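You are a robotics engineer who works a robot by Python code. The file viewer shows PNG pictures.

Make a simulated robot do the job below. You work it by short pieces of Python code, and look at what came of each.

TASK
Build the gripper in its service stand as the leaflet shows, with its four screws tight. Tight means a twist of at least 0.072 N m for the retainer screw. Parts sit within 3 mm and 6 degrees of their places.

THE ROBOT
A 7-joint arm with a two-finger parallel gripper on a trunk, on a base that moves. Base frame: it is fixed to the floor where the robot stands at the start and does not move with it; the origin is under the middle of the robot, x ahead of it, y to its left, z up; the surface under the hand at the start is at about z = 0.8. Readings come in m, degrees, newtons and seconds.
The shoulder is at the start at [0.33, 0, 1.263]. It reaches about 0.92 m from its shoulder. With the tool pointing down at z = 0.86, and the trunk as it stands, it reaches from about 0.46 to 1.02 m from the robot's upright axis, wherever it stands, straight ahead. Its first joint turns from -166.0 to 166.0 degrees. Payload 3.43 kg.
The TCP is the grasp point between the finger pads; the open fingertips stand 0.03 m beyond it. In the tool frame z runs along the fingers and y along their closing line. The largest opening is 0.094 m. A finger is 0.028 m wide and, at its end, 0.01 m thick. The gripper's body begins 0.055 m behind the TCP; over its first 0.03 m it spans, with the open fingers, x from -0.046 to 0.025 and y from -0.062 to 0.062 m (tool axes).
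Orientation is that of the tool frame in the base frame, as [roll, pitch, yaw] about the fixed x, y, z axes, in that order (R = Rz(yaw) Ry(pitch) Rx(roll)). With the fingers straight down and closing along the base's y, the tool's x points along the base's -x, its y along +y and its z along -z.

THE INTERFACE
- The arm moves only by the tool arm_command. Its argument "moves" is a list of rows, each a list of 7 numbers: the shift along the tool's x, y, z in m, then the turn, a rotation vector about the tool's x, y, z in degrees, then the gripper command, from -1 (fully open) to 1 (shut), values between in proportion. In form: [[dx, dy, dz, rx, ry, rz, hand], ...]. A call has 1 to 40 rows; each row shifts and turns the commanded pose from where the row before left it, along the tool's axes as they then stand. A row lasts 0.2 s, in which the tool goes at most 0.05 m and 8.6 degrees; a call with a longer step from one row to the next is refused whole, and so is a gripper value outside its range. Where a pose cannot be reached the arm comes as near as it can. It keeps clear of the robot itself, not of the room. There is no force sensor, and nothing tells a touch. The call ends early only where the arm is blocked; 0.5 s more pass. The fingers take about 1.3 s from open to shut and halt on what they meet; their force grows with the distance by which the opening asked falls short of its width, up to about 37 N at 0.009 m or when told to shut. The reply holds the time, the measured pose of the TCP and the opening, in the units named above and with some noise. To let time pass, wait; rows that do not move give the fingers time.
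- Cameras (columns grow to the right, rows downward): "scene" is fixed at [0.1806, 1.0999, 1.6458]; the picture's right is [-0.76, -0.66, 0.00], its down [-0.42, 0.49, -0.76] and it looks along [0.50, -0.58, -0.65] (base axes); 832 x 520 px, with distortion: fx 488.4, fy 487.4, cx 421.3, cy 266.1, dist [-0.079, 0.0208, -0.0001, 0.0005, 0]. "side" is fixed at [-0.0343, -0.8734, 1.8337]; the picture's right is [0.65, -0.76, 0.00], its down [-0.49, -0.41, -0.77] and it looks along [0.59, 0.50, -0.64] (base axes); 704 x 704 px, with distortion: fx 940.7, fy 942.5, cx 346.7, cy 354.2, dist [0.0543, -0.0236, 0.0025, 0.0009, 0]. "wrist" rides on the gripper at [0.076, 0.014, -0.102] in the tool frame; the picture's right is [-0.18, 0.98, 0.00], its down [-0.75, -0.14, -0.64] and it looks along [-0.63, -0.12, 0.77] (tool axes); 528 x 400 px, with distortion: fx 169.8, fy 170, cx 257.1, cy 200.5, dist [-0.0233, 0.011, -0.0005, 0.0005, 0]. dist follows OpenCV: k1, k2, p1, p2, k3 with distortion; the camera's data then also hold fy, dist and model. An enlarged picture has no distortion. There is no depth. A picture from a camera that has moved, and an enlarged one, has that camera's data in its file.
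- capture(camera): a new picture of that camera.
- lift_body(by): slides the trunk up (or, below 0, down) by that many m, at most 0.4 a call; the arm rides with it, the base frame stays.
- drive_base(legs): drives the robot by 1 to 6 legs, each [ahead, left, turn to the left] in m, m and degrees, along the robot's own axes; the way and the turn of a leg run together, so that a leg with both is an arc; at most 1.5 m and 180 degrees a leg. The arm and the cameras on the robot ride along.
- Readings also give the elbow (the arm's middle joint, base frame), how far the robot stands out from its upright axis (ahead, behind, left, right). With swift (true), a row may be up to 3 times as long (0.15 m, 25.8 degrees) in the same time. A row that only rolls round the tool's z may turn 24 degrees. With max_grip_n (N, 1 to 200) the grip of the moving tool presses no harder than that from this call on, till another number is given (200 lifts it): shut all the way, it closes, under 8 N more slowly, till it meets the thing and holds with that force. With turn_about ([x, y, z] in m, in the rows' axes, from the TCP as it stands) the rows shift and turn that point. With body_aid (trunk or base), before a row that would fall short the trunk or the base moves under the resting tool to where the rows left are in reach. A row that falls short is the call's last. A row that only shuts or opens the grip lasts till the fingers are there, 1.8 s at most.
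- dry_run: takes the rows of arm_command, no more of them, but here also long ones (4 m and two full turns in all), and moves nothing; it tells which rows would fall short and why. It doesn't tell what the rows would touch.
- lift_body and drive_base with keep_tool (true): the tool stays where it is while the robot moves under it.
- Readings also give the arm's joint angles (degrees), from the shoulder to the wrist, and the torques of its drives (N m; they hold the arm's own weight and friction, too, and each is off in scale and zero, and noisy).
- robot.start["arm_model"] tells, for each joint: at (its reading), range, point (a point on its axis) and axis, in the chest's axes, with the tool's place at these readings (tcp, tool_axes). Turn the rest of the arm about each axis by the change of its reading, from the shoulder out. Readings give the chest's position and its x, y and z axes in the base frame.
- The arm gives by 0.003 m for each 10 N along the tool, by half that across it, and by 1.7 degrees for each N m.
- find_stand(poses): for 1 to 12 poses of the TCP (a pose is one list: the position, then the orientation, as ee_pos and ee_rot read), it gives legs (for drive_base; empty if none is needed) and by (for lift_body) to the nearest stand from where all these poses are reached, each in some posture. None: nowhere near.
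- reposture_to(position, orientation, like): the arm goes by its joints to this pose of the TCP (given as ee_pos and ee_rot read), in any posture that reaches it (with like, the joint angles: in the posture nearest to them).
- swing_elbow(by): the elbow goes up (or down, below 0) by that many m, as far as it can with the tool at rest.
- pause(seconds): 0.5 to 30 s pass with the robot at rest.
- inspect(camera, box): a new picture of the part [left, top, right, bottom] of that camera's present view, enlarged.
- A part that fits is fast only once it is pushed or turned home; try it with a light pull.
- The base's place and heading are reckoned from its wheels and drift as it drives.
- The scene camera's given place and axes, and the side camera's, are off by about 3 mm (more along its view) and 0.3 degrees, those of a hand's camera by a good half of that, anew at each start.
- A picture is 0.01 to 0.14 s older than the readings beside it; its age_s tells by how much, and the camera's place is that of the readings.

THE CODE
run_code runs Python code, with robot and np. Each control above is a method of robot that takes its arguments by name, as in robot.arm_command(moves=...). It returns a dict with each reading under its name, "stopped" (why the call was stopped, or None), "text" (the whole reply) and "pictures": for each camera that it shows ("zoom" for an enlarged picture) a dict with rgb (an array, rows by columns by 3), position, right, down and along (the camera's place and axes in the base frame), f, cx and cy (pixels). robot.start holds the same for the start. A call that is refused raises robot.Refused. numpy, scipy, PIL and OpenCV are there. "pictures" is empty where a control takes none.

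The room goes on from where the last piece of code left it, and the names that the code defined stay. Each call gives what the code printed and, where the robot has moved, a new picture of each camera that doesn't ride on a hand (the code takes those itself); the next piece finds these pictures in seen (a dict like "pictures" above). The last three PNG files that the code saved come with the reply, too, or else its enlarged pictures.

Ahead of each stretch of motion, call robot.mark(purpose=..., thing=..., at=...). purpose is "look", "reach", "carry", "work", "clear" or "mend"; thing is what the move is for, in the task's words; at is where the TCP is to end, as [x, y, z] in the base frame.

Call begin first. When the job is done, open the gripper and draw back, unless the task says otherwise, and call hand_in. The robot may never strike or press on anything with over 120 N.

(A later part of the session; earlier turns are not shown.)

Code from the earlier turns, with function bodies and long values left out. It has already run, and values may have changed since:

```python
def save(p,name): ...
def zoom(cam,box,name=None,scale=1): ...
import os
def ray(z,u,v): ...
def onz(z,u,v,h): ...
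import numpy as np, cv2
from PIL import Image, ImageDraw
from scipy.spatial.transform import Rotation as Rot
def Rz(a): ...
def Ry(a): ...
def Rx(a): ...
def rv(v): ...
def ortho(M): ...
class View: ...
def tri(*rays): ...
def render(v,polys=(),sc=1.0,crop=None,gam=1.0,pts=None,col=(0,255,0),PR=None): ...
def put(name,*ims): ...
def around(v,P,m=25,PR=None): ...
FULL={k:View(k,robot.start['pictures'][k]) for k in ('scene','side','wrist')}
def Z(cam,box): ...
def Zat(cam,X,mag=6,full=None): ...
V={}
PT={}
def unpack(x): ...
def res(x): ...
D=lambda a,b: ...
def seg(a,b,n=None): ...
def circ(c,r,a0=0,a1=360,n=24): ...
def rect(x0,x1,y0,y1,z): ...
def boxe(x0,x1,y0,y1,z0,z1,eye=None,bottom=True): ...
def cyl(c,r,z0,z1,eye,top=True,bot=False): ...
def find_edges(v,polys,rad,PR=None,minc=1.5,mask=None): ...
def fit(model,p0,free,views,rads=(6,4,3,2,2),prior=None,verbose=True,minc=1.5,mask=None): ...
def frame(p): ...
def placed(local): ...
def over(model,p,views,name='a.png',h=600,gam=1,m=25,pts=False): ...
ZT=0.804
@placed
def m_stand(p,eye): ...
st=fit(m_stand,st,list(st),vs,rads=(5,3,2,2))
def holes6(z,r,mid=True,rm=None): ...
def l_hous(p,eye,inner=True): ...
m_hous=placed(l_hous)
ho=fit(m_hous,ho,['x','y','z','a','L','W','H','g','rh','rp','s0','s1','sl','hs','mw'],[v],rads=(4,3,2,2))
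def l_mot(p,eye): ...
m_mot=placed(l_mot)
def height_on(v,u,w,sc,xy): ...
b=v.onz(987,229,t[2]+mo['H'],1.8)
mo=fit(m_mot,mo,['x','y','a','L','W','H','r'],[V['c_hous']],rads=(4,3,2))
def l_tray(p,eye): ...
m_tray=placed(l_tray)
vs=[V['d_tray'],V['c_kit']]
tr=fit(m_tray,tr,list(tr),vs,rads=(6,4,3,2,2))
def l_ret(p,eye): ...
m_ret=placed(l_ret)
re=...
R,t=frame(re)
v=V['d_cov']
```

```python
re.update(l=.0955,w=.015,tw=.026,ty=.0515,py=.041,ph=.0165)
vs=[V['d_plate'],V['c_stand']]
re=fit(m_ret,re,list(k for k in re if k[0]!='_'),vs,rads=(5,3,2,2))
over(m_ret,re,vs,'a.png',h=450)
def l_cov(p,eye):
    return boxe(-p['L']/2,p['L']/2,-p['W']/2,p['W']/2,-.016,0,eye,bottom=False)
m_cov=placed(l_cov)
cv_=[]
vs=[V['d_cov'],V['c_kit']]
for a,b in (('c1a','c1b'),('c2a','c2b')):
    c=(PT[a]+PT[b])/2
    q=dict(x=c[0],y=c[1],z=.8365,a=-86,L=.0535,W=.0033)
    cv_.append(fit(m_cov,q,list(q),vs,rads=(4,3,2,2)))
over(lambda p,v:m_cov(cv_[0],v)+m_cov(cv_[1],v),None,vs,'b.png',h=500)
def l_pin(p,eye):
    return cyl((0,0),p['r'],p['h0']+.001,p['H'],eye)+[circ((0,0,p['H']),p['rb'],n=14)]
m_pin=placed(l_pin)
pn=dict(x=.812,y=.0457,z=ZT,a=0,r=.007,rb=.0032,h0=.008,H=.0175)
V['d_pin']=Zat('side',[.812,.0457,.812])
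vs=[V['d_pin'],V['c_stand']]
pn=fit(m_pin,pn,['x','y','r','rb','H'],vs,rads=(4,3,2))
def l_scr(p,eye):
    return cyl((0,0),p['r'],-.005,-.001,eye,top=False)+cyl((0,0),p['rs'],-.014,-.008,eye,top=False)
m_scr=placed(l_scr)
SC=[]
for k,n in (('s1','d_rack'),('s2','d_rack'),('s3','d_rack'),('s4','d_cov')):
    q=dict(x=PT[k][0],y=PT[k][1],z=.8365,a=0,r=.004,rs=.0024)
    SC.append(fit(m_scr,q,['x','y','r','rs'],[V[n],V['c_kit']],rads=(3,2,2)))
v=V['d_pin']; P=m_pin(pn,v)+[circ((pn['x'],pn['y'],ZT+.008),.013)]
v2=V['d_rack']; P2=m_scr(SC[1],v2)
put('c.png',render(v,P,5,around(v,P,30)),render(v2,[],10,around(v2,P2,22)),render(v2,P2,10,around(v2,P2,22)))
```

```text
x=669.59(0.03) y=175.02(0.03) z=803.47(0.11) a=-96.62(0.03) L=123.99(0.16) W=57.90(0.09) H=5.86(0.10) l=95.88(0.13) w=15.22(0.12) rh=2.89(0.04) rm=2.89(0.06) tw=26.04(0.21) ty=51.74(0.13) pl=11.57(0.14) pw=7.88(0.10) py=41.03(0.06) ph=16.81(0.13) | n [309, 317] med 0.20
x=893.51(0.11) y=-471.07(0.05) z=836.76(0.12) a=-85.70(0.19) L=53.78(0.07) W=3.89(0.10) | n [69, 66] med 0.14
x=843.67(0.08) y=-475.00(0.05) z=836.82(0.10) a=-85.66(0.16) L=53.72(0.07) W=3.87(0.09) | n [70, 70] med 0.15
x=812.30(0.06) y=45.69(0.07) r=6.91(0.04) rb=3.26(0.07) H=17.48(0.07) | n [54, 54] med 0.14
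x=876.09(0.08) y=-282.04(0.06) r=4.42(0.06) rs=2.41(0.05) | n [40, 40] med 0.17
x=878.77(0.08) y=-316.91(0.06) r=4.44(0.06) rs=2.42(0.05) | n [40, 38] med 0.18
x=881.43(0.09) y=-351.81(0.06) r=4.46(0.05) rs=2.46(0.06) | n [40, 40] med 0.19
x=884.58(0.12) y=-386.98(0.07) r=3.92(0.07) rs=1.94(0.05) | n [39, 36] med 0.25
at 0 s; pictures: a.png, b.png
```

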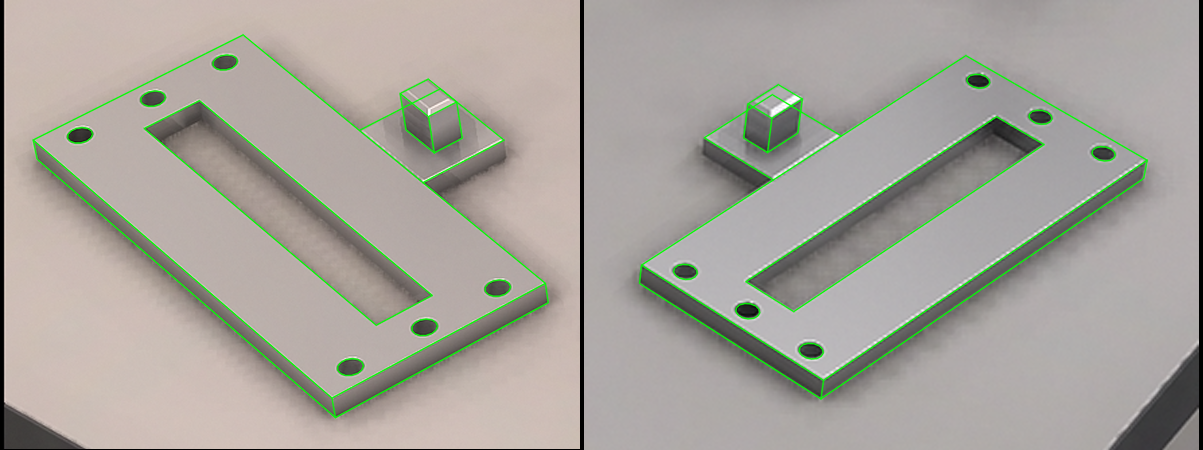

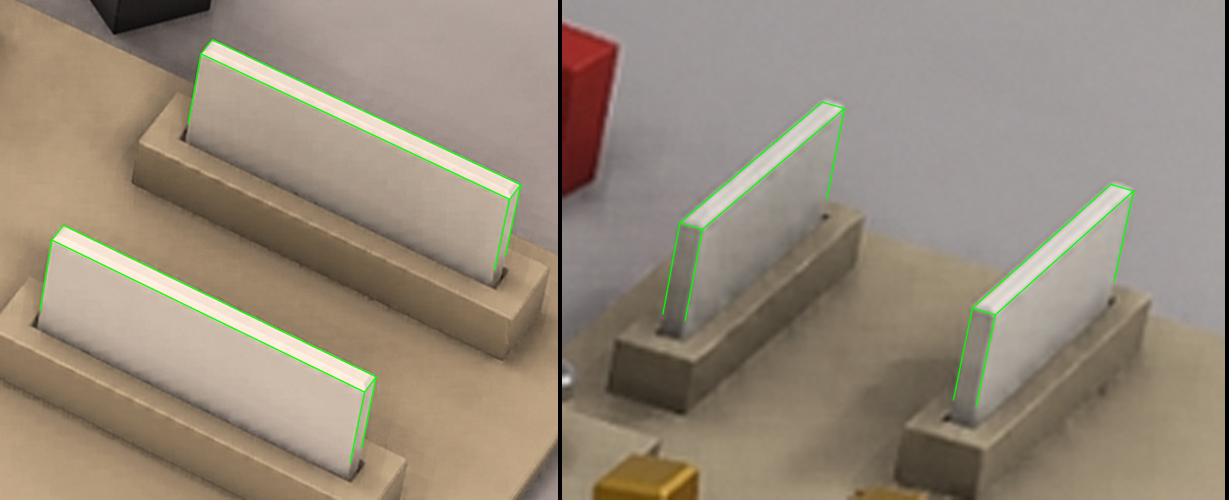

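```python
print(os.getcwd(),os.listdir('.'),Image.open('c.png').size)
v=V['d_pin']; P=m_pin(pn,v)+[circ((pn['x'],pn['y'],ZT+.008),.013)]
v2=V['d_rack']; P2=m_scr(SC[1],v2)
put('a.png',render(v,P,4,around(v,P,30)),render(v2,[],6,around(v2,P2,22)),render(v2,P2,6,around(v2,P2,22)))
v=V['d_rack']; vc=V['c_kit']
A1=tri(v.ray(311,430,1.6),vc.ray(765,492,1.8)); A2=tri(v.ray(885,560,1.6),vc.ray(795,369,1.8)); print(A1,A2)
put('b.png',render(v,[],3,(90,230,380,510)),render(vc,[],6,(385,190,525,345)))
```

```text
/workdir/runs/start0 ['now.json', '.link', '.new', 'a.png', '.mark', 'c.png', '.shown', 'lib.py', 'lib2.py', 'printed.txt', 'pics', 'b.png'] (2362, 840)
(array([ 0.8173, -0.2795,  0.8397]), [np.float64(0.0002508610311595052), np.float64(0.0002508610311596162)]) (array([ 0.8538, -0.3638,  0.8376]), [np.float64(0.00016202795040187067), np.float64(0.00016202795040193816)])
at 0 s; pictures: a.png, b.png
```

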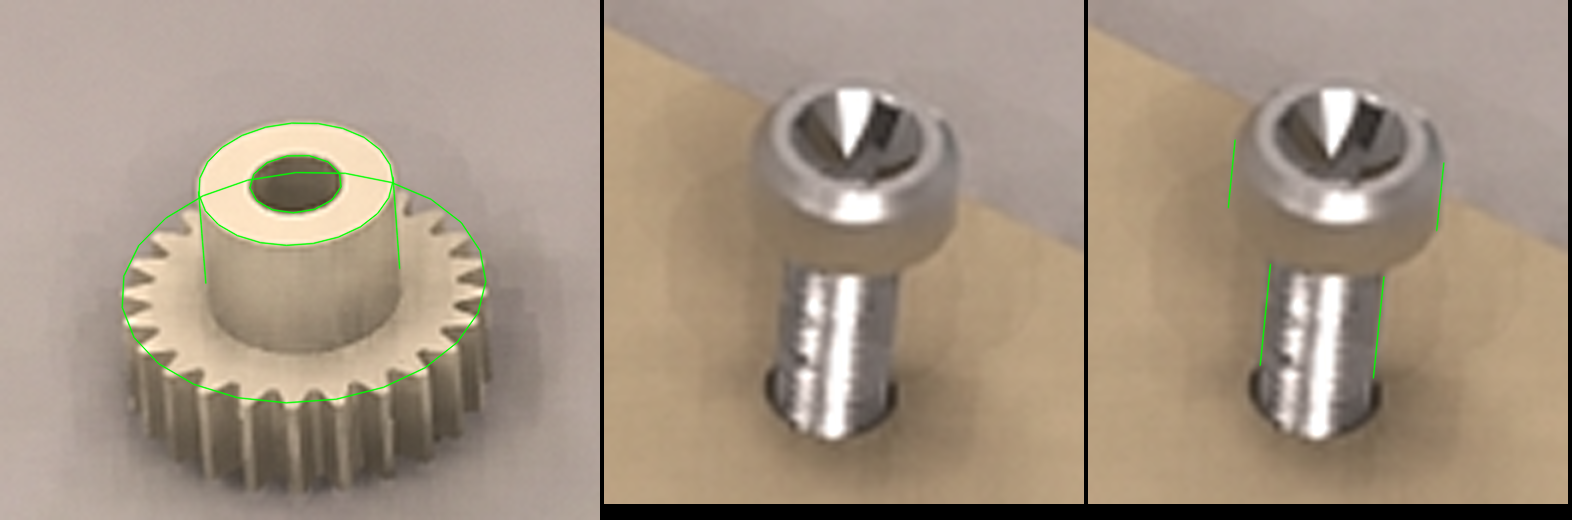

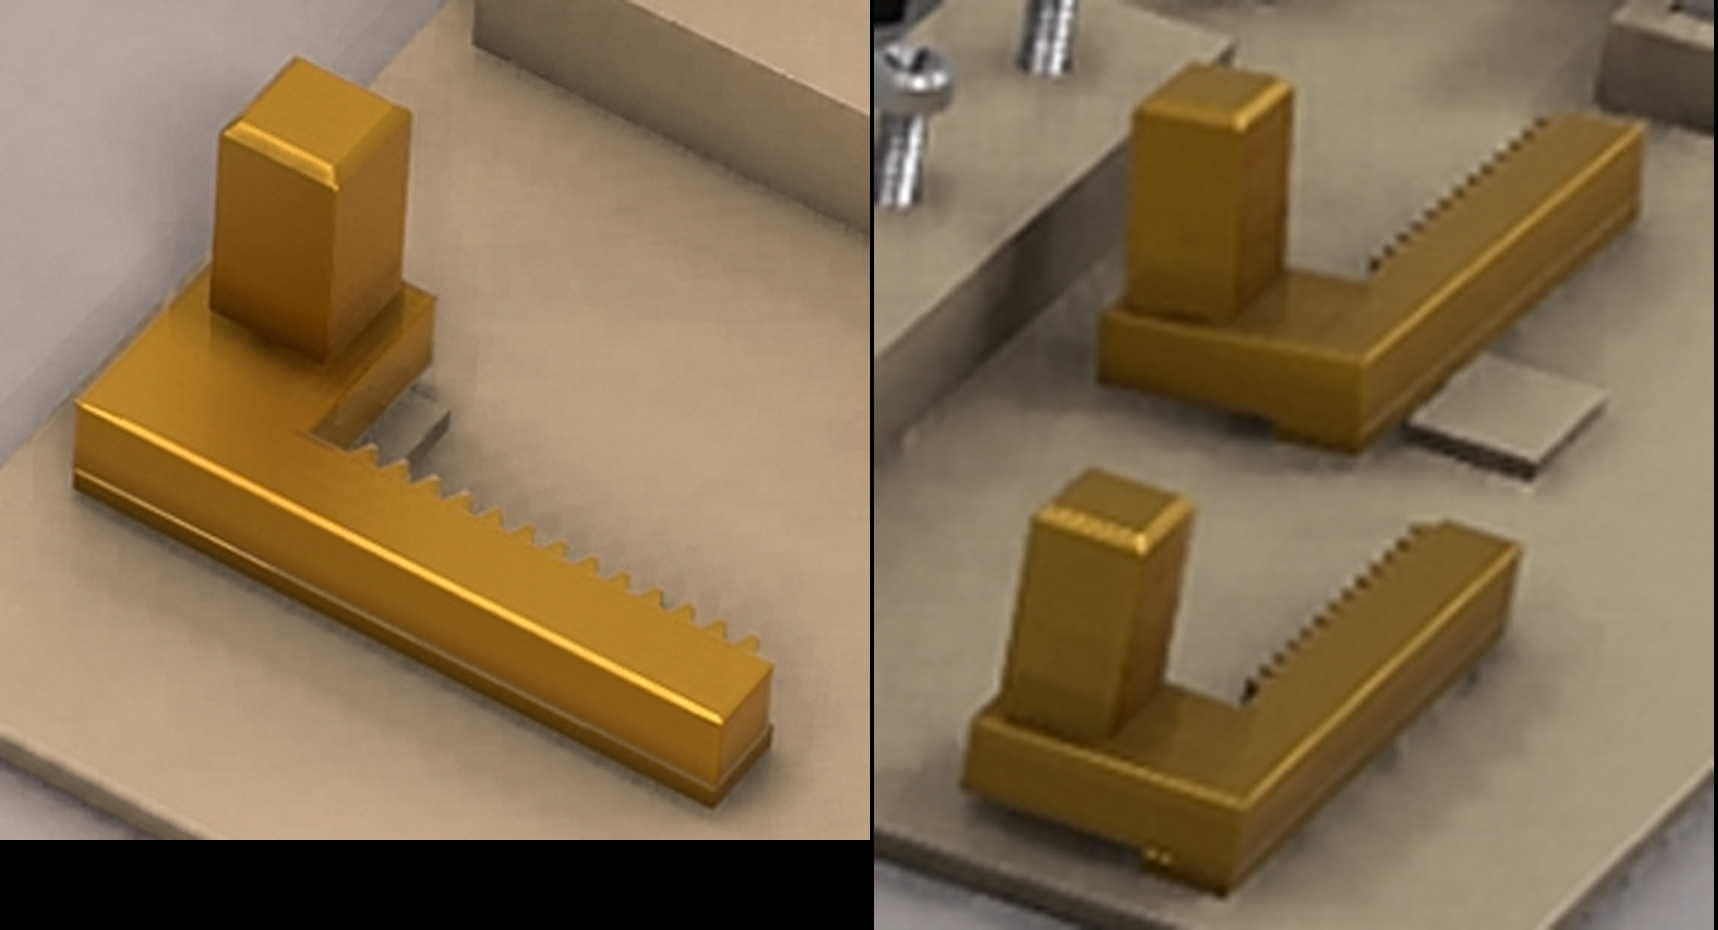

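```python
v=V['d_rack']; vc=V['c_kit']
c0=np.array([.8173,-.2795,.8063]); R=Rz(-85.7)
def cp(u,w,h): return (v.onz(90+u/3,230+w/3,c0[2]+h)-c0)@R*1000
for n,(u,w,h) in dict(a=(77,402,.0100),b=(721,723,.010),c=(773,664,.010),d=(306,432,.010),e=(437,297,.010),p1=(210,308,.01),p2=(326,364,.01),p3=(402,287,.01),k1=(74,487,0),k2=(714,808,0),t1=(373,446,.01),t2=(757,636,.01)).items(): print(n,cp(u,w,h))
def l_rack(p,eye):
    x0,x1,y0,y1,H=p['x0'],p['x1'],p['y0'],p['y1'],p['H']; xc,yc=p['xc'],p['yc']; a,b=p['pl']/2,p['pw']/2
    out=[seg((x0,y0,H),(x1,y0,H),24),seg((x1,y0,H),(x1,y1,H),6),seg((x0,y0,H),(x0,yc if eye[0]<0 else -b,H)),seg((xc,y1,H),(xc,yc,H))]
    if eye[1]<y0: out+=[seg((x0,y0,0),(x1,y0,0),24),seg((x0,y0,0),(x0,y0,H),6),seg((x1,y0,0),(x1,y0,H),6)]
    if eye[0]<x0: out+=[seg((x0,yc,p['k']),(x0,yc,H),6),seg((x0,y1,p['k']),(x0,yc,p['k']))]
    if eye[0]>x1: out+=[seg((x1,y1,0),(x1,y1,H),6),seg((xc,yc,p['k']),(xc,yc,H),6)]
    for e in boxe(-a,a,-b,b,H+.001,p['ph']-.001,eye):
        if abs(e[0,2]-e[-1,2])>.005: out.append(e)
    ex,ey=np.sign(eye[0]),np.sign(eye[1]); c=.0008
    out+=[seg((-ex*(a-c),-b+c,p['ph']),(-ex*(a-c),b-c,p['ph']),7),seg((-a+c,-ey*(b-c),p['ph']),(a-c,-ey*(b-c),p['ph']),7)]
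    return out
m_rack=placed(l_rack)
ra=dict(x=c0[0],y=c0[1],z=c0[2],a=-85.7,ax=0,ay=0,x0=-.0075,x1=.0565,y0=-.0215,y1=-.0135,H=.010,xc=.0075,yc=.007,pl=.0115,pw=.0115,ph=.0335,k=.002)
over(m_rack,ra,[v,vc],'a.png',h=600)
```

```text
a [ -9.4422 -20.2174  10.    ]
b [ 54.4096 -20.0123  10.    ]
c [ 54.292  -11.6918  10.    ]
d [  8.1236 -11.7942  10.    ]
e [ 8.2697  8.369  10.    ]
p1 [-6.5809 -4.1425 10.    ]
p2 [ 5.0539 -3.9809 10.    ]
p3 [ 5.21    7.6302 10.    ]
k1 [ -9.2823 -20.2559   0.    ]
k2 [ 54.4784 -20.0737   0.    ]
t1 [13.5876 -9.8572 10.    ]
t2 [51.503  -9.7205 10.    ]
at 0 s; pictures: a.png
```

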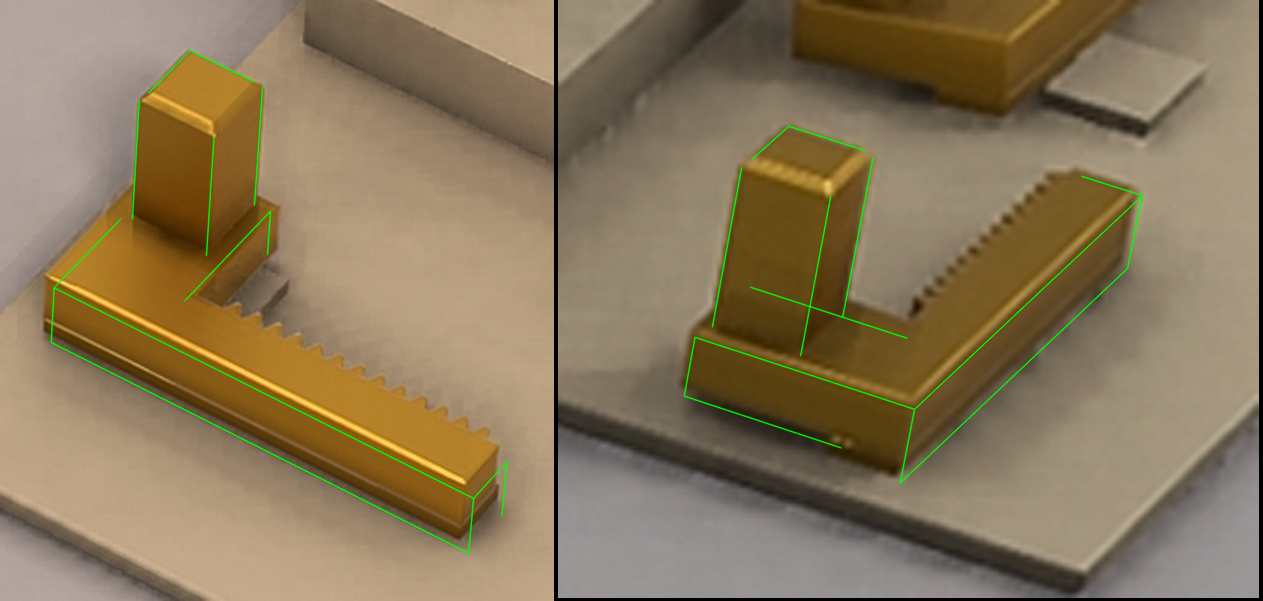

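```python
ra.update(z=.8072,x0=-.0087,x1=.0553,y0=-.0212,y1=-.013,xc=.0088,yc=.007,ph=.0325,pl=.0118,pw=.0118)
ra=fit(m_rack,ra,['x','y','z','a','x0','x1','y0','y1','H','xc','yc','pl','pw','ph'],[v,vc],rads=(4,3,2,2))
rb=dict(ra); rb.update(x=.8505,y=-.364,ax=-6,z=.8055)
rb=fit(m_rack,rb,['x','y','z','a','ax','ay'],[v,vc],rads=(8,5,3,2,2))
over(lambda p,v:m_rack(ra,v)+m_rack(rb,v),None,[v,vc],'a.png',h=560)
# fingers, tips, bracket, camera: corner picks
vp=V['d_plate']; vs_=V['c_stand']
print('finger1 base',[vp.onz(u,w,ZT,1.6) for u,w in((905,750),(1012,771),(1055,700))],[vs_.onz(u,w,ZT,1.8) for u,w in((658,485),(727,496))])
print('finger2 base',[V['d_drv'].onz(u,w,ZT,1.6) for u,w in((923,390),(1004,393),(1027,355))],[V['c_drv'].onz(u,w,ZT,1.8) for u,w in((257,428),(335,433),(353,385))])
vv=V['d_cov']
print('tip1',[vv.onz(u,w,.828,1.6) for u,w in((869,413),(945,454),(1024,382),(952,340))])
print('tip2',[V['d_drv'].onz(u,w,.828,1.6) for u,w in((919,785),(961,804),(1025,760),(984,742))])
print('bracket base',[vv.onz(u,w,ZT,1.6) for u,w in((248,281),(310,372),(409,347))], tri(vv.ray(364,85,1.6),V['c_kit'].ray(684,208,1.8)))
vt=V['d_tray']
print('camera',[vt.onz(u,w,ZT,1.6) for u,w in((44,576),(163,576))],tri(vt.ray(93,324,1.6),V['c_kit'].ray(162,472,1.8)),tri(vt.ray(105,435,1.6),V['c_kit'].ray(258,474,1.8)))
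put('b.png',render(vp,[],2.2,(490,200,700,500),gam=.5),render(vs_,[],4,(340,135,450,290),gam=.5),render(vv,[],2.8,(135,15,300,250),gam=.5))
put('c.png',render(V['d_cap'],[],1))
```

```text
x=817.42(0.07) y=-279.45(0.06) z=807.94(0.13) a=-85.59(0.11) x0=-8.79(0.11) x1=55.00(0.12) y0=-21.93(0.13) y1=-13.49(0.33) H=10.01(0.08) xc=9.02(0.12) yc=6.74(0.30) pl=11.86(0.10) pw=11.60(0.13) ph=31.76(0.19) | n [123, 127] med 0.15
x=850.25(0.13) y=-364.20(0.09) z=806.30(0.09) a=-87.19(0.18) ax=-6.77(0.31) ay=-0.03(0.23) | n [120, 124] med 0.21
finger1 base [array([0.7026, 0.05  , 0.804 ]), array([0.7117, 0.0302, 0.804 ]), array([0.7311, 0.0388, 0.804 ])] [array([0.7224, 0.059 , 0.804 ]), array([0.7029, 0.0498, 0.804 ])]
finger2 base [array([0.9705, 0.5128, 0.804 ]), array([0.983, 0.496, 0.804]), array([0.999 , 0.5056, 0.804 ])] [array([0.9882, 0.5238, 0.804 ]), array([0.9705, 0.5112, 0.804 ]), array([0.9819, 0.4943, 0.804 ])]
tip1 [array([ 0.941 , -0.4979,  0.828 ]), array([ 0.9408, -0.5112,  0.828 ]), array([ 0.9624, -0.5127,  0.828 ]), array([ 0.9633, -0.4997,  0.828 ])]
tip2 [array([0.8333, 0.3484, 0.828 ]), array([0.8345, 0.3351, 0.828 ]), array([0.856 , 0.3375, 0.828 ]), array([0.8547, 0.3504, 0.828 ])]
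bracket base [array([ 0.9258, -0.3985,  0.804 ]), array([ 0.9148, -0.4171,  0.804 ]), array([ 0.9298, -0.426 ,  0.804 ])] (array([ 0.9275, -0.412 ,  0.8545]), [np.float64(0.00025944714799978495), np.float64(0.0002594471479994045)])
camera [array([ 0.9426, -0.2016,  0.804 ]), array([ 0.9568, -0.2182,  0.804 ])] (array([ 0.9826, -0.1813,  0.8283]), [np.float64(7.761670328472894e-05), np.float64(7.761670328443511e-05)]) (array([ 0.9588, -0.2019,  0.8277]), [np.float64(1.1456122053006712e-05), np.float64(1.1456122053094733e-05)])
at 0 s; pictures: a.png, b.png, c.png
```

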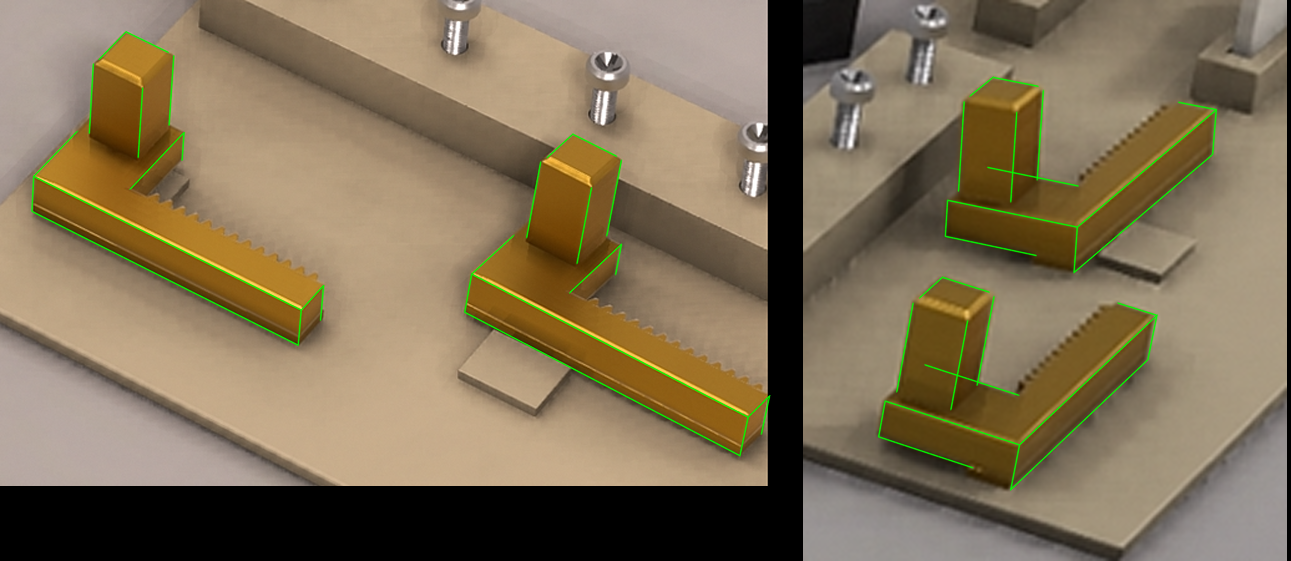

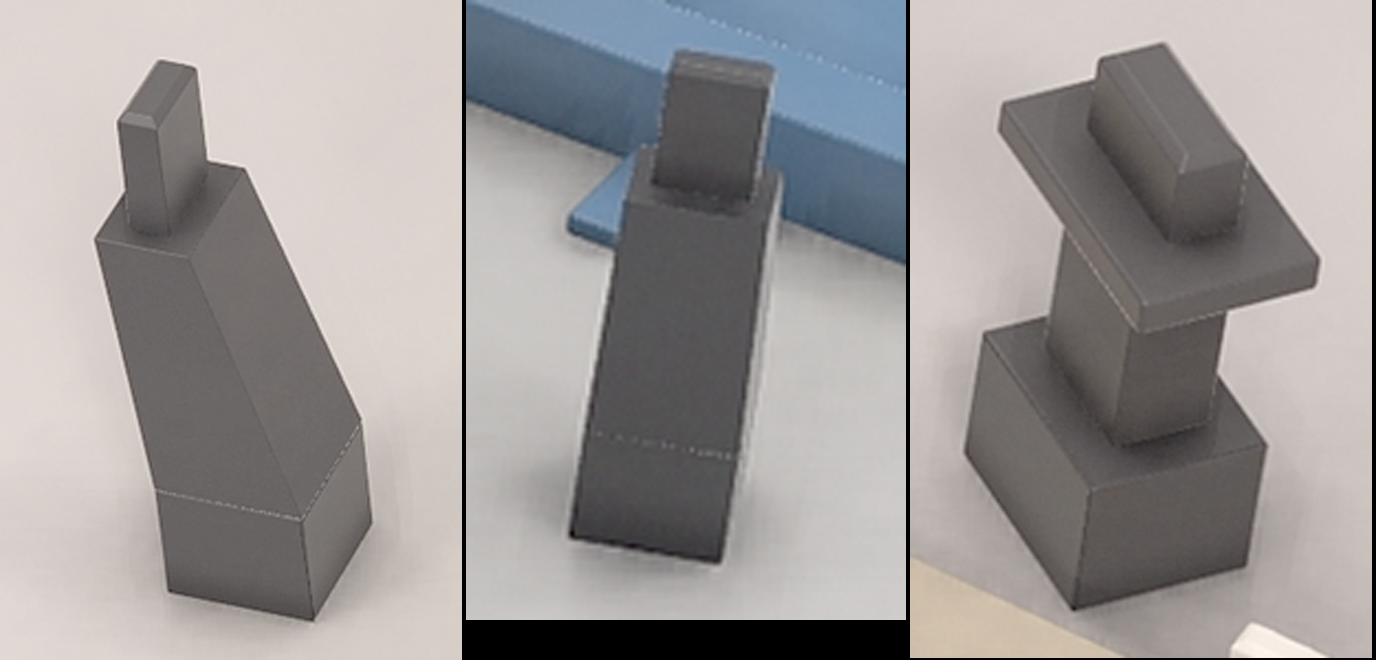

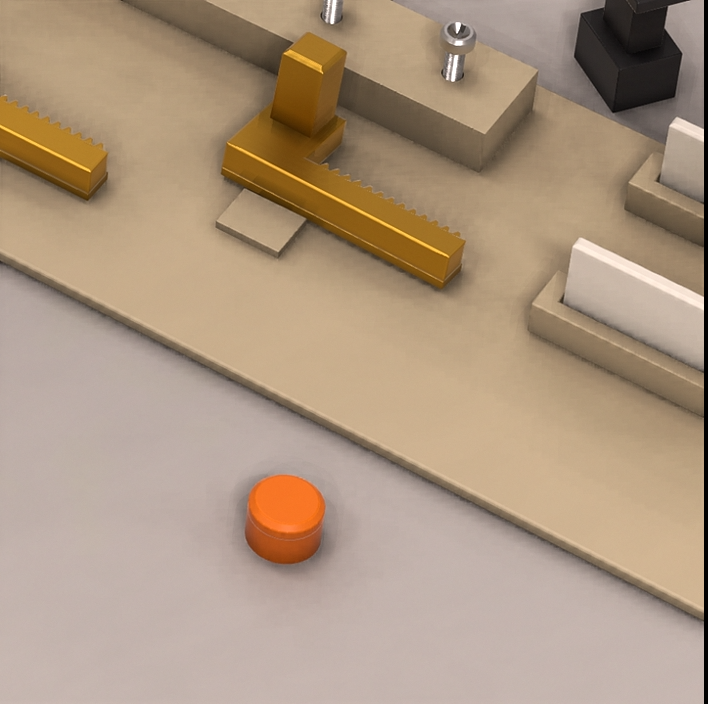

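```python
def frustum(lo,hi,z0,z1,eye):
    """lo, hi: (x0,x1,y0,y1); visible edges"""
    c=lambda r,z:[np.array(q) for q in((r[0],r[2],z),(r[1],r[2],z),(r[1],r[3],z),(r[0],r[3],z))]
    A,B=c(lo,z0),c(hi,z1); vis=[]
    for i in range(4):
        n=np.cross(A[(i+1)%4]-A[i],B[i]-A[i]); vis.append(n@(eye-A[i])>0)
    return [seg(A[i],B[i],16) for i in range(4) if vis[i] or vis[i-1]]+[seg(B[i],B[(i+1)%4],7) for i in range(4) if vis[i]]
def sides(x0,x1,y0,y1,z0,z1,eye,bottom=True):
    return [e for e in boxe(x0,x1,y0,y1,z0,z1,eye) if abs(e[0,2]-e[-1,2])>1e-6 or (bottom and abs(e[0,2]-z0)<1e-7)]
def l_fing(p,eye):
    a,b=p['L']/2,p['W']/2; o=p['o']
    out=sides(-a,a,-b,b,0,p['h1'],eye)+frustum((-a,a,-b,b),(o-p['l2']/2,o+p['l2']/2,-p['w2']/2,p['w2']/2),p['h1'],p['h2'],eye)
    t,u=p['tl']/2,p['tw']/2; out+=sides(o-t,o+t,-u,u,p['h2']+.002,p['H']-.001,eye,False)
    ex,ey=np.sign(eye[0]-o),np.sign(eye[1]); c=.0007
    out+=[seg((o-ex*(t-c),-u+c,p['H']),(o-ex*(t-c),u-c,p['H']),7),seg((o-t+c,-ey*(u-c),p['H']),(o+t-c,-ey*(u-c),p['H']),5)]
    return out
m_fing=placed(l_fing)
f1=dict(x=.7169,y=.0445,z=ZT,a=114.5,L=.0218,W=.0215,o=.0087,h1=.018,h2=.064,l2=.013,w2=.018,tl=.006,tw=.014,H=.0815)
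vs=[V['d_plate'],V['c_stand']]
f1=fit(m_fing,f1,['x','y','z','a','L','W','o','h2','l2','w2','tl','tw','H'],vs,rads=(6,4,3,2,2))
f2=dict(f1); f2.update(x=.9852,y=.509,a=34)
vs2=[V['d_drv'],V['c_drv']]
f2=fit(m_fing,f2,['x','y','z','a'],vs2,rads=(6,4,3,2,2))
def l_box(p,eye): return boxe(-p['L']/2,p['L']/2,-p['W']/2,p['W']/2,0,p['H'],eye)
m_box=placed(l_box)
t1=dict(x=.9519,y=-.5054,z=ZT,a=-4,L=.022,W=.0135,H=.024); vt1=[V['d_cov'],V['c_kit']]
t1=fit(m_box,t1,list(t1),vt1,rads=(4,3,2))
t2=dict(t1); t2.update(x=.8446,y=.3428,a=6); t2=fit(m_box,t2,['x','y','z','a','L','W','H'],vs2,rads=(4,3,2))
ca=dict(x=.9707,y=-.1916,z=ZT,a=40.7,L=.056,W=.022,H=.024); vca=[V['d_tray'],V['c_kit']]
ca=fit(m_box,ca,list(ca),vca,rads=(6,4,3,2))
def l_brk(p,eye):
    out=sides(-p['L']/2,p['L']/2,-p['W']/2,p['W']/2,0,p['h1'],eye)
    out+=sides(-p['nl']/2,p['nl']/2,-p['nw']/2,p['nw']/2,p['h1']+.002,p['h2']-.008,eye,False)
    out+=boxe(-p['pl']/2,p['pl']/2,-p['pw']/2,p['pw']/2,p['h2'],p['h3'],eye)
    out+=boxe(-p['tl']/2,p['tl']/2,-p['tw']/2,p['tw']/2,p['h3'],p['H'],eye)
    return out
m_brk=placed(l_brk)
br=dict(x=.9278,y=-.4122,z=ZT,a=59.5,L=.0218,W=.0178,h1=.016,nl=.014,nw=.010,h2=.038,h3=.042,pl=.032,pw=.018,tl=.019,tw=.0075,H=.0505)
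br=fit(m_brk,br,[k for k in br if k!='h1'],vt1,rads=(6,4,3,2,2),minc=1)
def l_cap(p,eye): return cyl((0,0),p['r'],0,p['H']-.001,eye,top=False,bot=True)+[circ((0,0,p['H']),p['r']-.0008,np.degrees(np.arctan2(eye[1],eye[0]))+110,np.degrees(np.arctan2(eye[1],eye[0]))+250,12)]
m_cap=placed(l_cap); vcap=[V['d_cap'],V['c_kit']]
X=tri(V['d_cap'].ray(287,503),V['c_kit'].ray(1170,458,1.8))[0]; print(X)
cp_=dict(x=X[0],y=X[1],z=ZT,a=0,r=.0085,H=X[2]-ZT); cp_=fit(m_cap,cp_,['x','y','z','r','H'],vcap,rads=(4,3,2))
def tile(items,name,h=400,gam=.6):
    ims=[]
    for m,p,v in items:
        P=m(p,v); c=around(v,P,14); ims.append(render(v,P,h/(c[3]-c[1]),c,gam))
    W=sum(i.shape[1]+4 for i in ims)
    if W>1900: ims=[cv2.resize(i,None,fx=1880/W,fy=1880/W,interpolation=cv2.INTER_AREA) for i in ims]
    put(name,*ims)
tile([(m_fing,f1,v) for v in vs]+[(m_fing,f2,v) for v in vs2]+[(m_brk,br,v) for v in vt1],'a.png',500)
tile([(m_box,t1,vt1[0]),(m_box,t2,vs2[0]),(m_box,ca,vca[0]),(m_box,ca,vca[1]),(m_cap,cp_,vcap[0])],'b.png',300)
```

```text
x=717.33(0.05) y=44.87(0.08) z=803.53(0.13) a=114.57(0.27) L=21.67(0.10) W=21.76(0.14) o=8.97(0.07) h2=61.79(0.20) l2=13.99(0.19) w2=19.65(0.20) tl=5.98(0.11) tw=13.50(0.14) H=81.31(0.17) | n [139, 140] med 0.19
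x=984.98(0.04) y=509.04(0.04) z=804.19(0.07) a=34.91(0.18) | n [137, 138] med 0.18
x=951.88(0.09) y=-505.51(0.05) z=804.44(0.13) a=-4.06(0.32) L=21.90(0.10) W=13.70(0.08) H=23.72(0.11) | n [87, 86] med 0.19
x=844.32(0.06) y=342.62(0.07) z=804.03(0.10) a=5.92(0.47) L=21.42(0.13) W=13.48(0.14) H=24.15(0.14) | n [90, 90] med 0.24
x=969.64(0.08) y=-192.21(0.07) z=803.77(0.12) a=41.50(0.13) L=52.59(0.15) W=21.60(0.10) H=24.72(0.13) | n [89, 62] med 0.29
x=927.51(0.04) y=-412.18(0.03) z=803.91(0.09) a=58.83(0.19) L=21.53(0.14) W=17.68(0.09) nl=13.26(0.16) nw=9.81(0.11) h2=37.83(0.13) h3=41.54(0.11) pl=27.43(0.14) pw=17.70(0.08) tl=15.72(0.11) tw=6.61(0.10) H=50.45(0.10) | n [253, 240] med 0.20
[ 0.7467 -0.4325  0.8142]
x=746.02(0.07) y=-432.66(0.05) z=803.54(0.13) r=8.83(0.04) H=12.00(0.17) | n [40, 40] med 0.12
at 0 s; pictures: a.png, b.png
```

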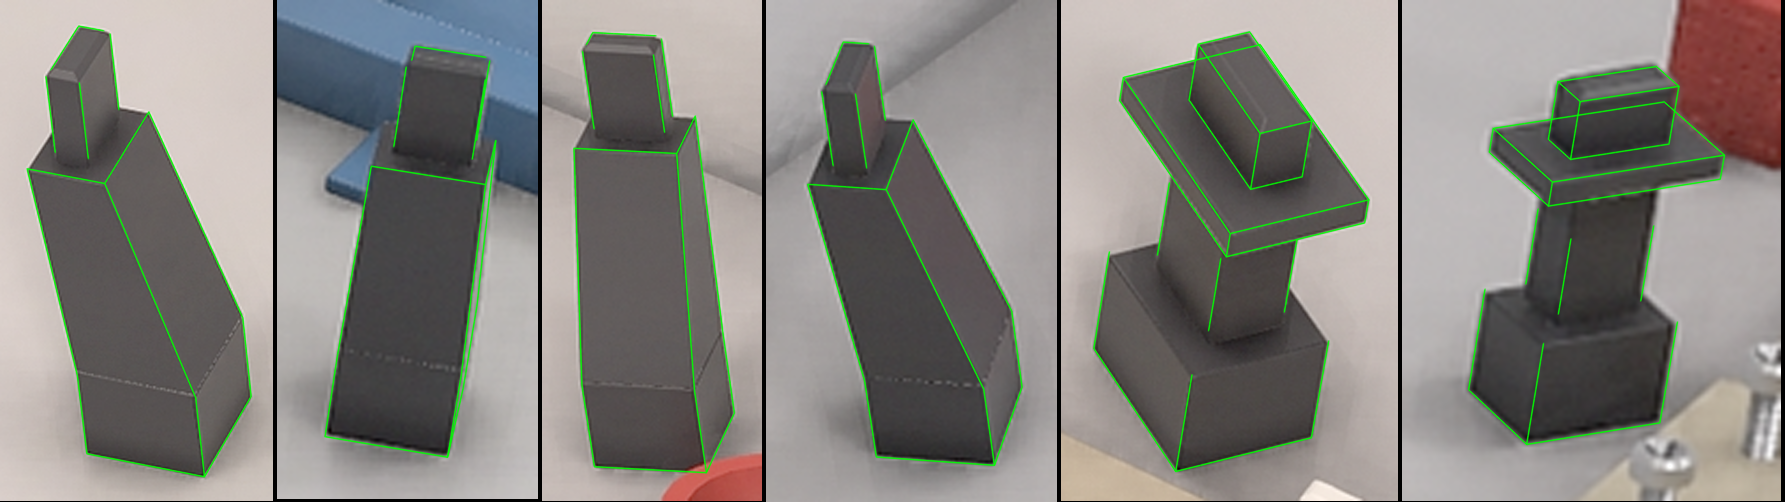

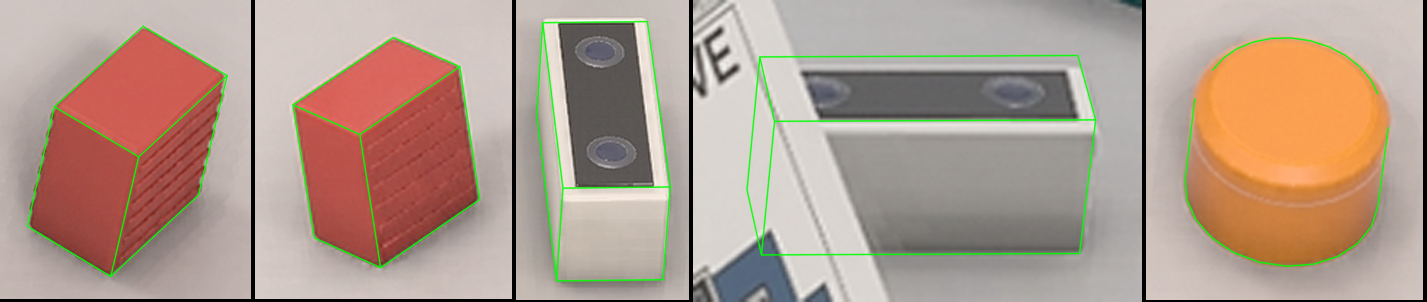

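```python
V['c_leaf']=Z('scene',[365,95,505,255]); V['d_leaf']=Z('side',[170,130,430,370])
a,b=V['c_leaf'],V['d_leaf']
LBL=tri(a.ray(372,510),b.ray(27,436)); print('leaf bottom left',LBL)
print('leaf bottom right',a.onz(614,308,ZT+.003), 'top right',tri(a.ray(507,26),b.ray(671,197)))
LTR=tri(a.ray(507,26),b.ray(671,197))[0]; LBL=LBL[0]; LBR=a.onz(614,308,LBL[2]); LTL=LBL+LTR-LBR; print(LTL,a.proj(LTL))
F=FULL['scene']; Fd=FULL['side']
print('wall foot',[F.onz(u,w,ZT) for u,w in((527,119),(340,248),(300,275))],Fd.onz(700,430,ZT))
print('front edge',[F.onz(u,w,ZT) for u,w in((637,152),(500,313),(320,515))],Fd.onz(612,677,ZT),Fd.onz(0,330,ZT))
print('boxes',[F.onz(u,w,ZT) for u,w in((225,380),(262,354),(207,397),(80,493),(287,331))])
print('base front',[F.onz(u,w,.25) for u,w in((612,470),(625,425),(660,392))])
def rectify(v,x0,x1,y0,y1,ppm):
    ex=(LBR-LBL); ey=(LBL-LTL)
    W=int(np.linalg.norm(ex)*(x1-x0)*ppm); H=int(np.linalg.norm(ey)*(y1-y0)*ppm)
    gx,gy=np.meshgrid(np.linspace(x0,x1,W),np.linspace(y0,y1,H))
    q=v.proj(LTL+gx[...,None]*ex+gy[...,None]*ey).astype(np.float32)
    return cv2.remap(v.rgb,q[...,0],q[...,1],cv2.INTER_CUBIC)
v=Zat('scene',LTL+.75*(LBR-LBL)+.7*(LBL-LTL))
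put('a.png',rectify(v,.38,1,.38,1,5500))
print(robot.dry_run(moves=[[0,.3,0,0,0,0,-1]])['text'])
def pose(p,psi):
    R=Rz(psi)@np.diag([-1,1,-1.]); return list(p)+list(Rot.from_matrix(R).as_euler('xyz',degrees=True))
print(robot.find_stand(poses=[pose([.70,.94,.85],94.2),pose([.7376,.872,.85],-4),pose([.76,-.108,.87],4.4),pose([.76,-.108,.97],-85.6)])['text'])
```

```text
leaf bottom left (array([0.8689, 0.3063, 0.8093]), [np.float64(0.0007020608868089129), np.float64(0.000702060886808843)])
leaf bottom right [ 0.9024 -0.1108  0.807 ] top right (array([ 1.0503, -0.0994,  1.0683]), [np.float64(0.001274224589292784), np.float64(0.0012742245892924699)])
[1.0187 0.3144 1.0683] [224.2448 185.2008]
wall foot [array([ 1.1333, -0.68  ,  0.804 ]), array([1.0597, 0.4356, 0.804 ]), array([1.0528, 0.5825, 0.804 ])] [ 1.129  -0.6038  0.804 ]
front edge [array([ 0.659 , -0.7015,  0.804 ]), array([0.5775, 0.354 , 0.804 ]), array([0.5358, 0.9521, 0.804 ])] [ 0.6572 -0.7045  0.804 ] [0.5677 0.4399 0.804 ]
boxes [array([0.9037, 0.903 , 0.804 ]), array([0.9038, 0.8076, 0.804 ]), array([0.894 , 0.9522, 0.804 ]), array([0.8826, 1.2188, 0.804 ]), array([0.9175, 0.7277, 0.804 ])]
base front [array([0.2066, 0.1941, 0.25  ]), array([0.2413, 0.0216, 0.25  ]), array([ 0.2007, -0.1806,  0.25  ])]
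every row is in reach
legs: [[0.225, 0.375, 0.0]]
by: -0.1
at 0 s; pictures: scene, side, a.png
```

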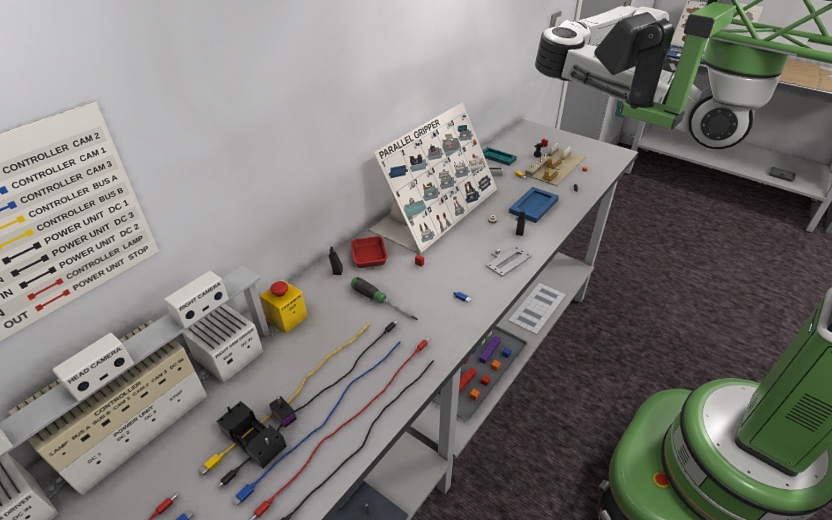

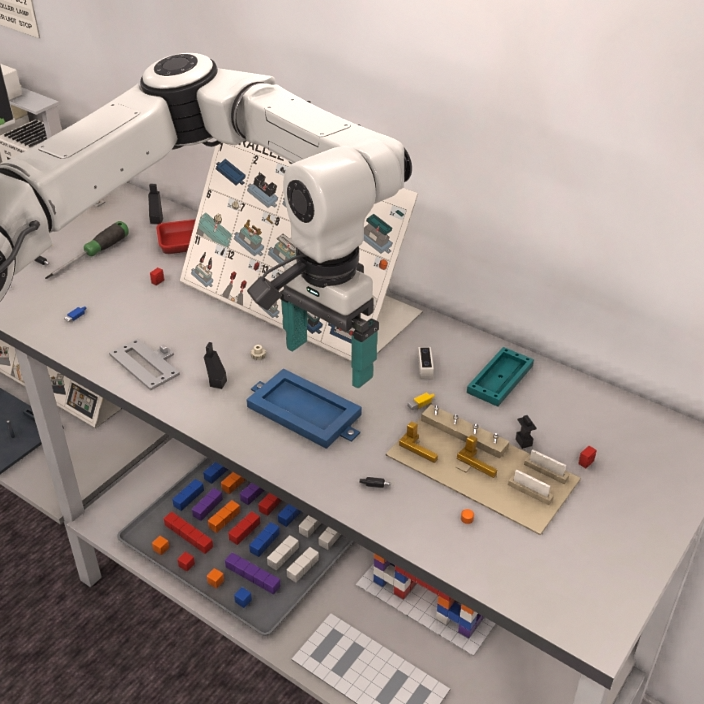

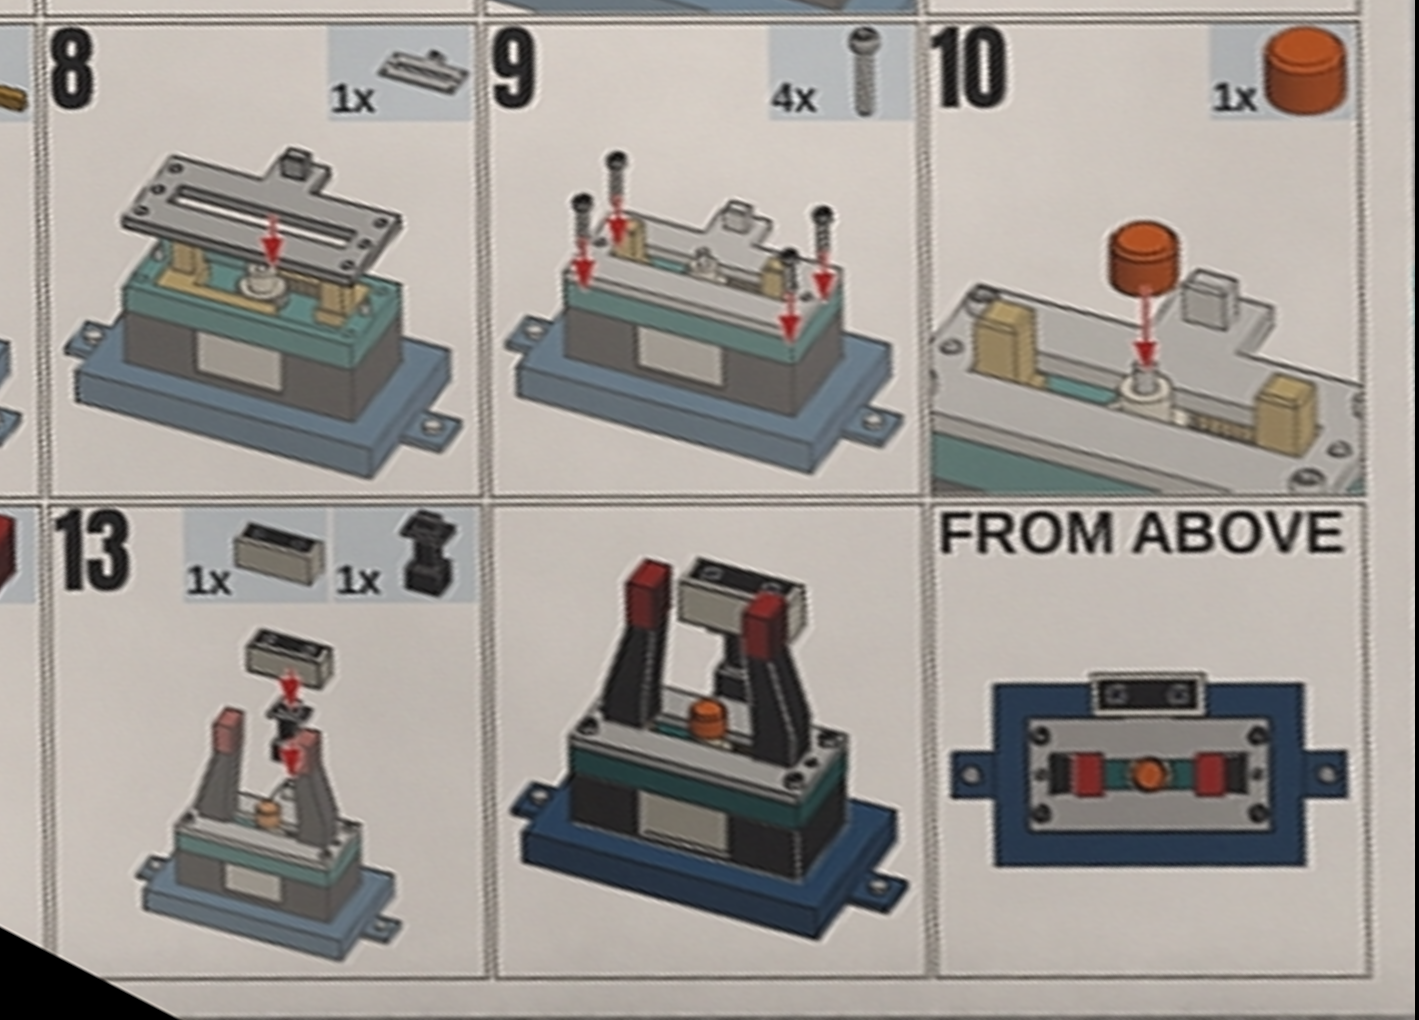

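```python
V['d_grip']=Z('side',[272,280,389,397])
v=V['d_grip']
Rt=np.diag([-1,1,-1.]); pt=np.array([.6116,-.2968,1.1307])
def l_gf(w):
    o=[]
    for s in(-1,1): 
        ys=sorted([s*w/2,s*(w/2+.01)]); o+=boxe(-.014,.014,ys[0],ys[1],0,.03)
    return o
P=[q@Rt.T+pt for q in l_gf(.094)]
put('a.png',render(v,P,1.7,gam=.7))
va=Z('wrist',[130,160,230,250]); vb=Z('wrist',[300,135,410,235]); V['w0l']=va; V['w0r']=vb
put('b.png',render(va,P,1.7,gam=.7),render(vb,P,1.7,gam=.7))
```

```text
at 0 s; pictures: a.png, b.png
```

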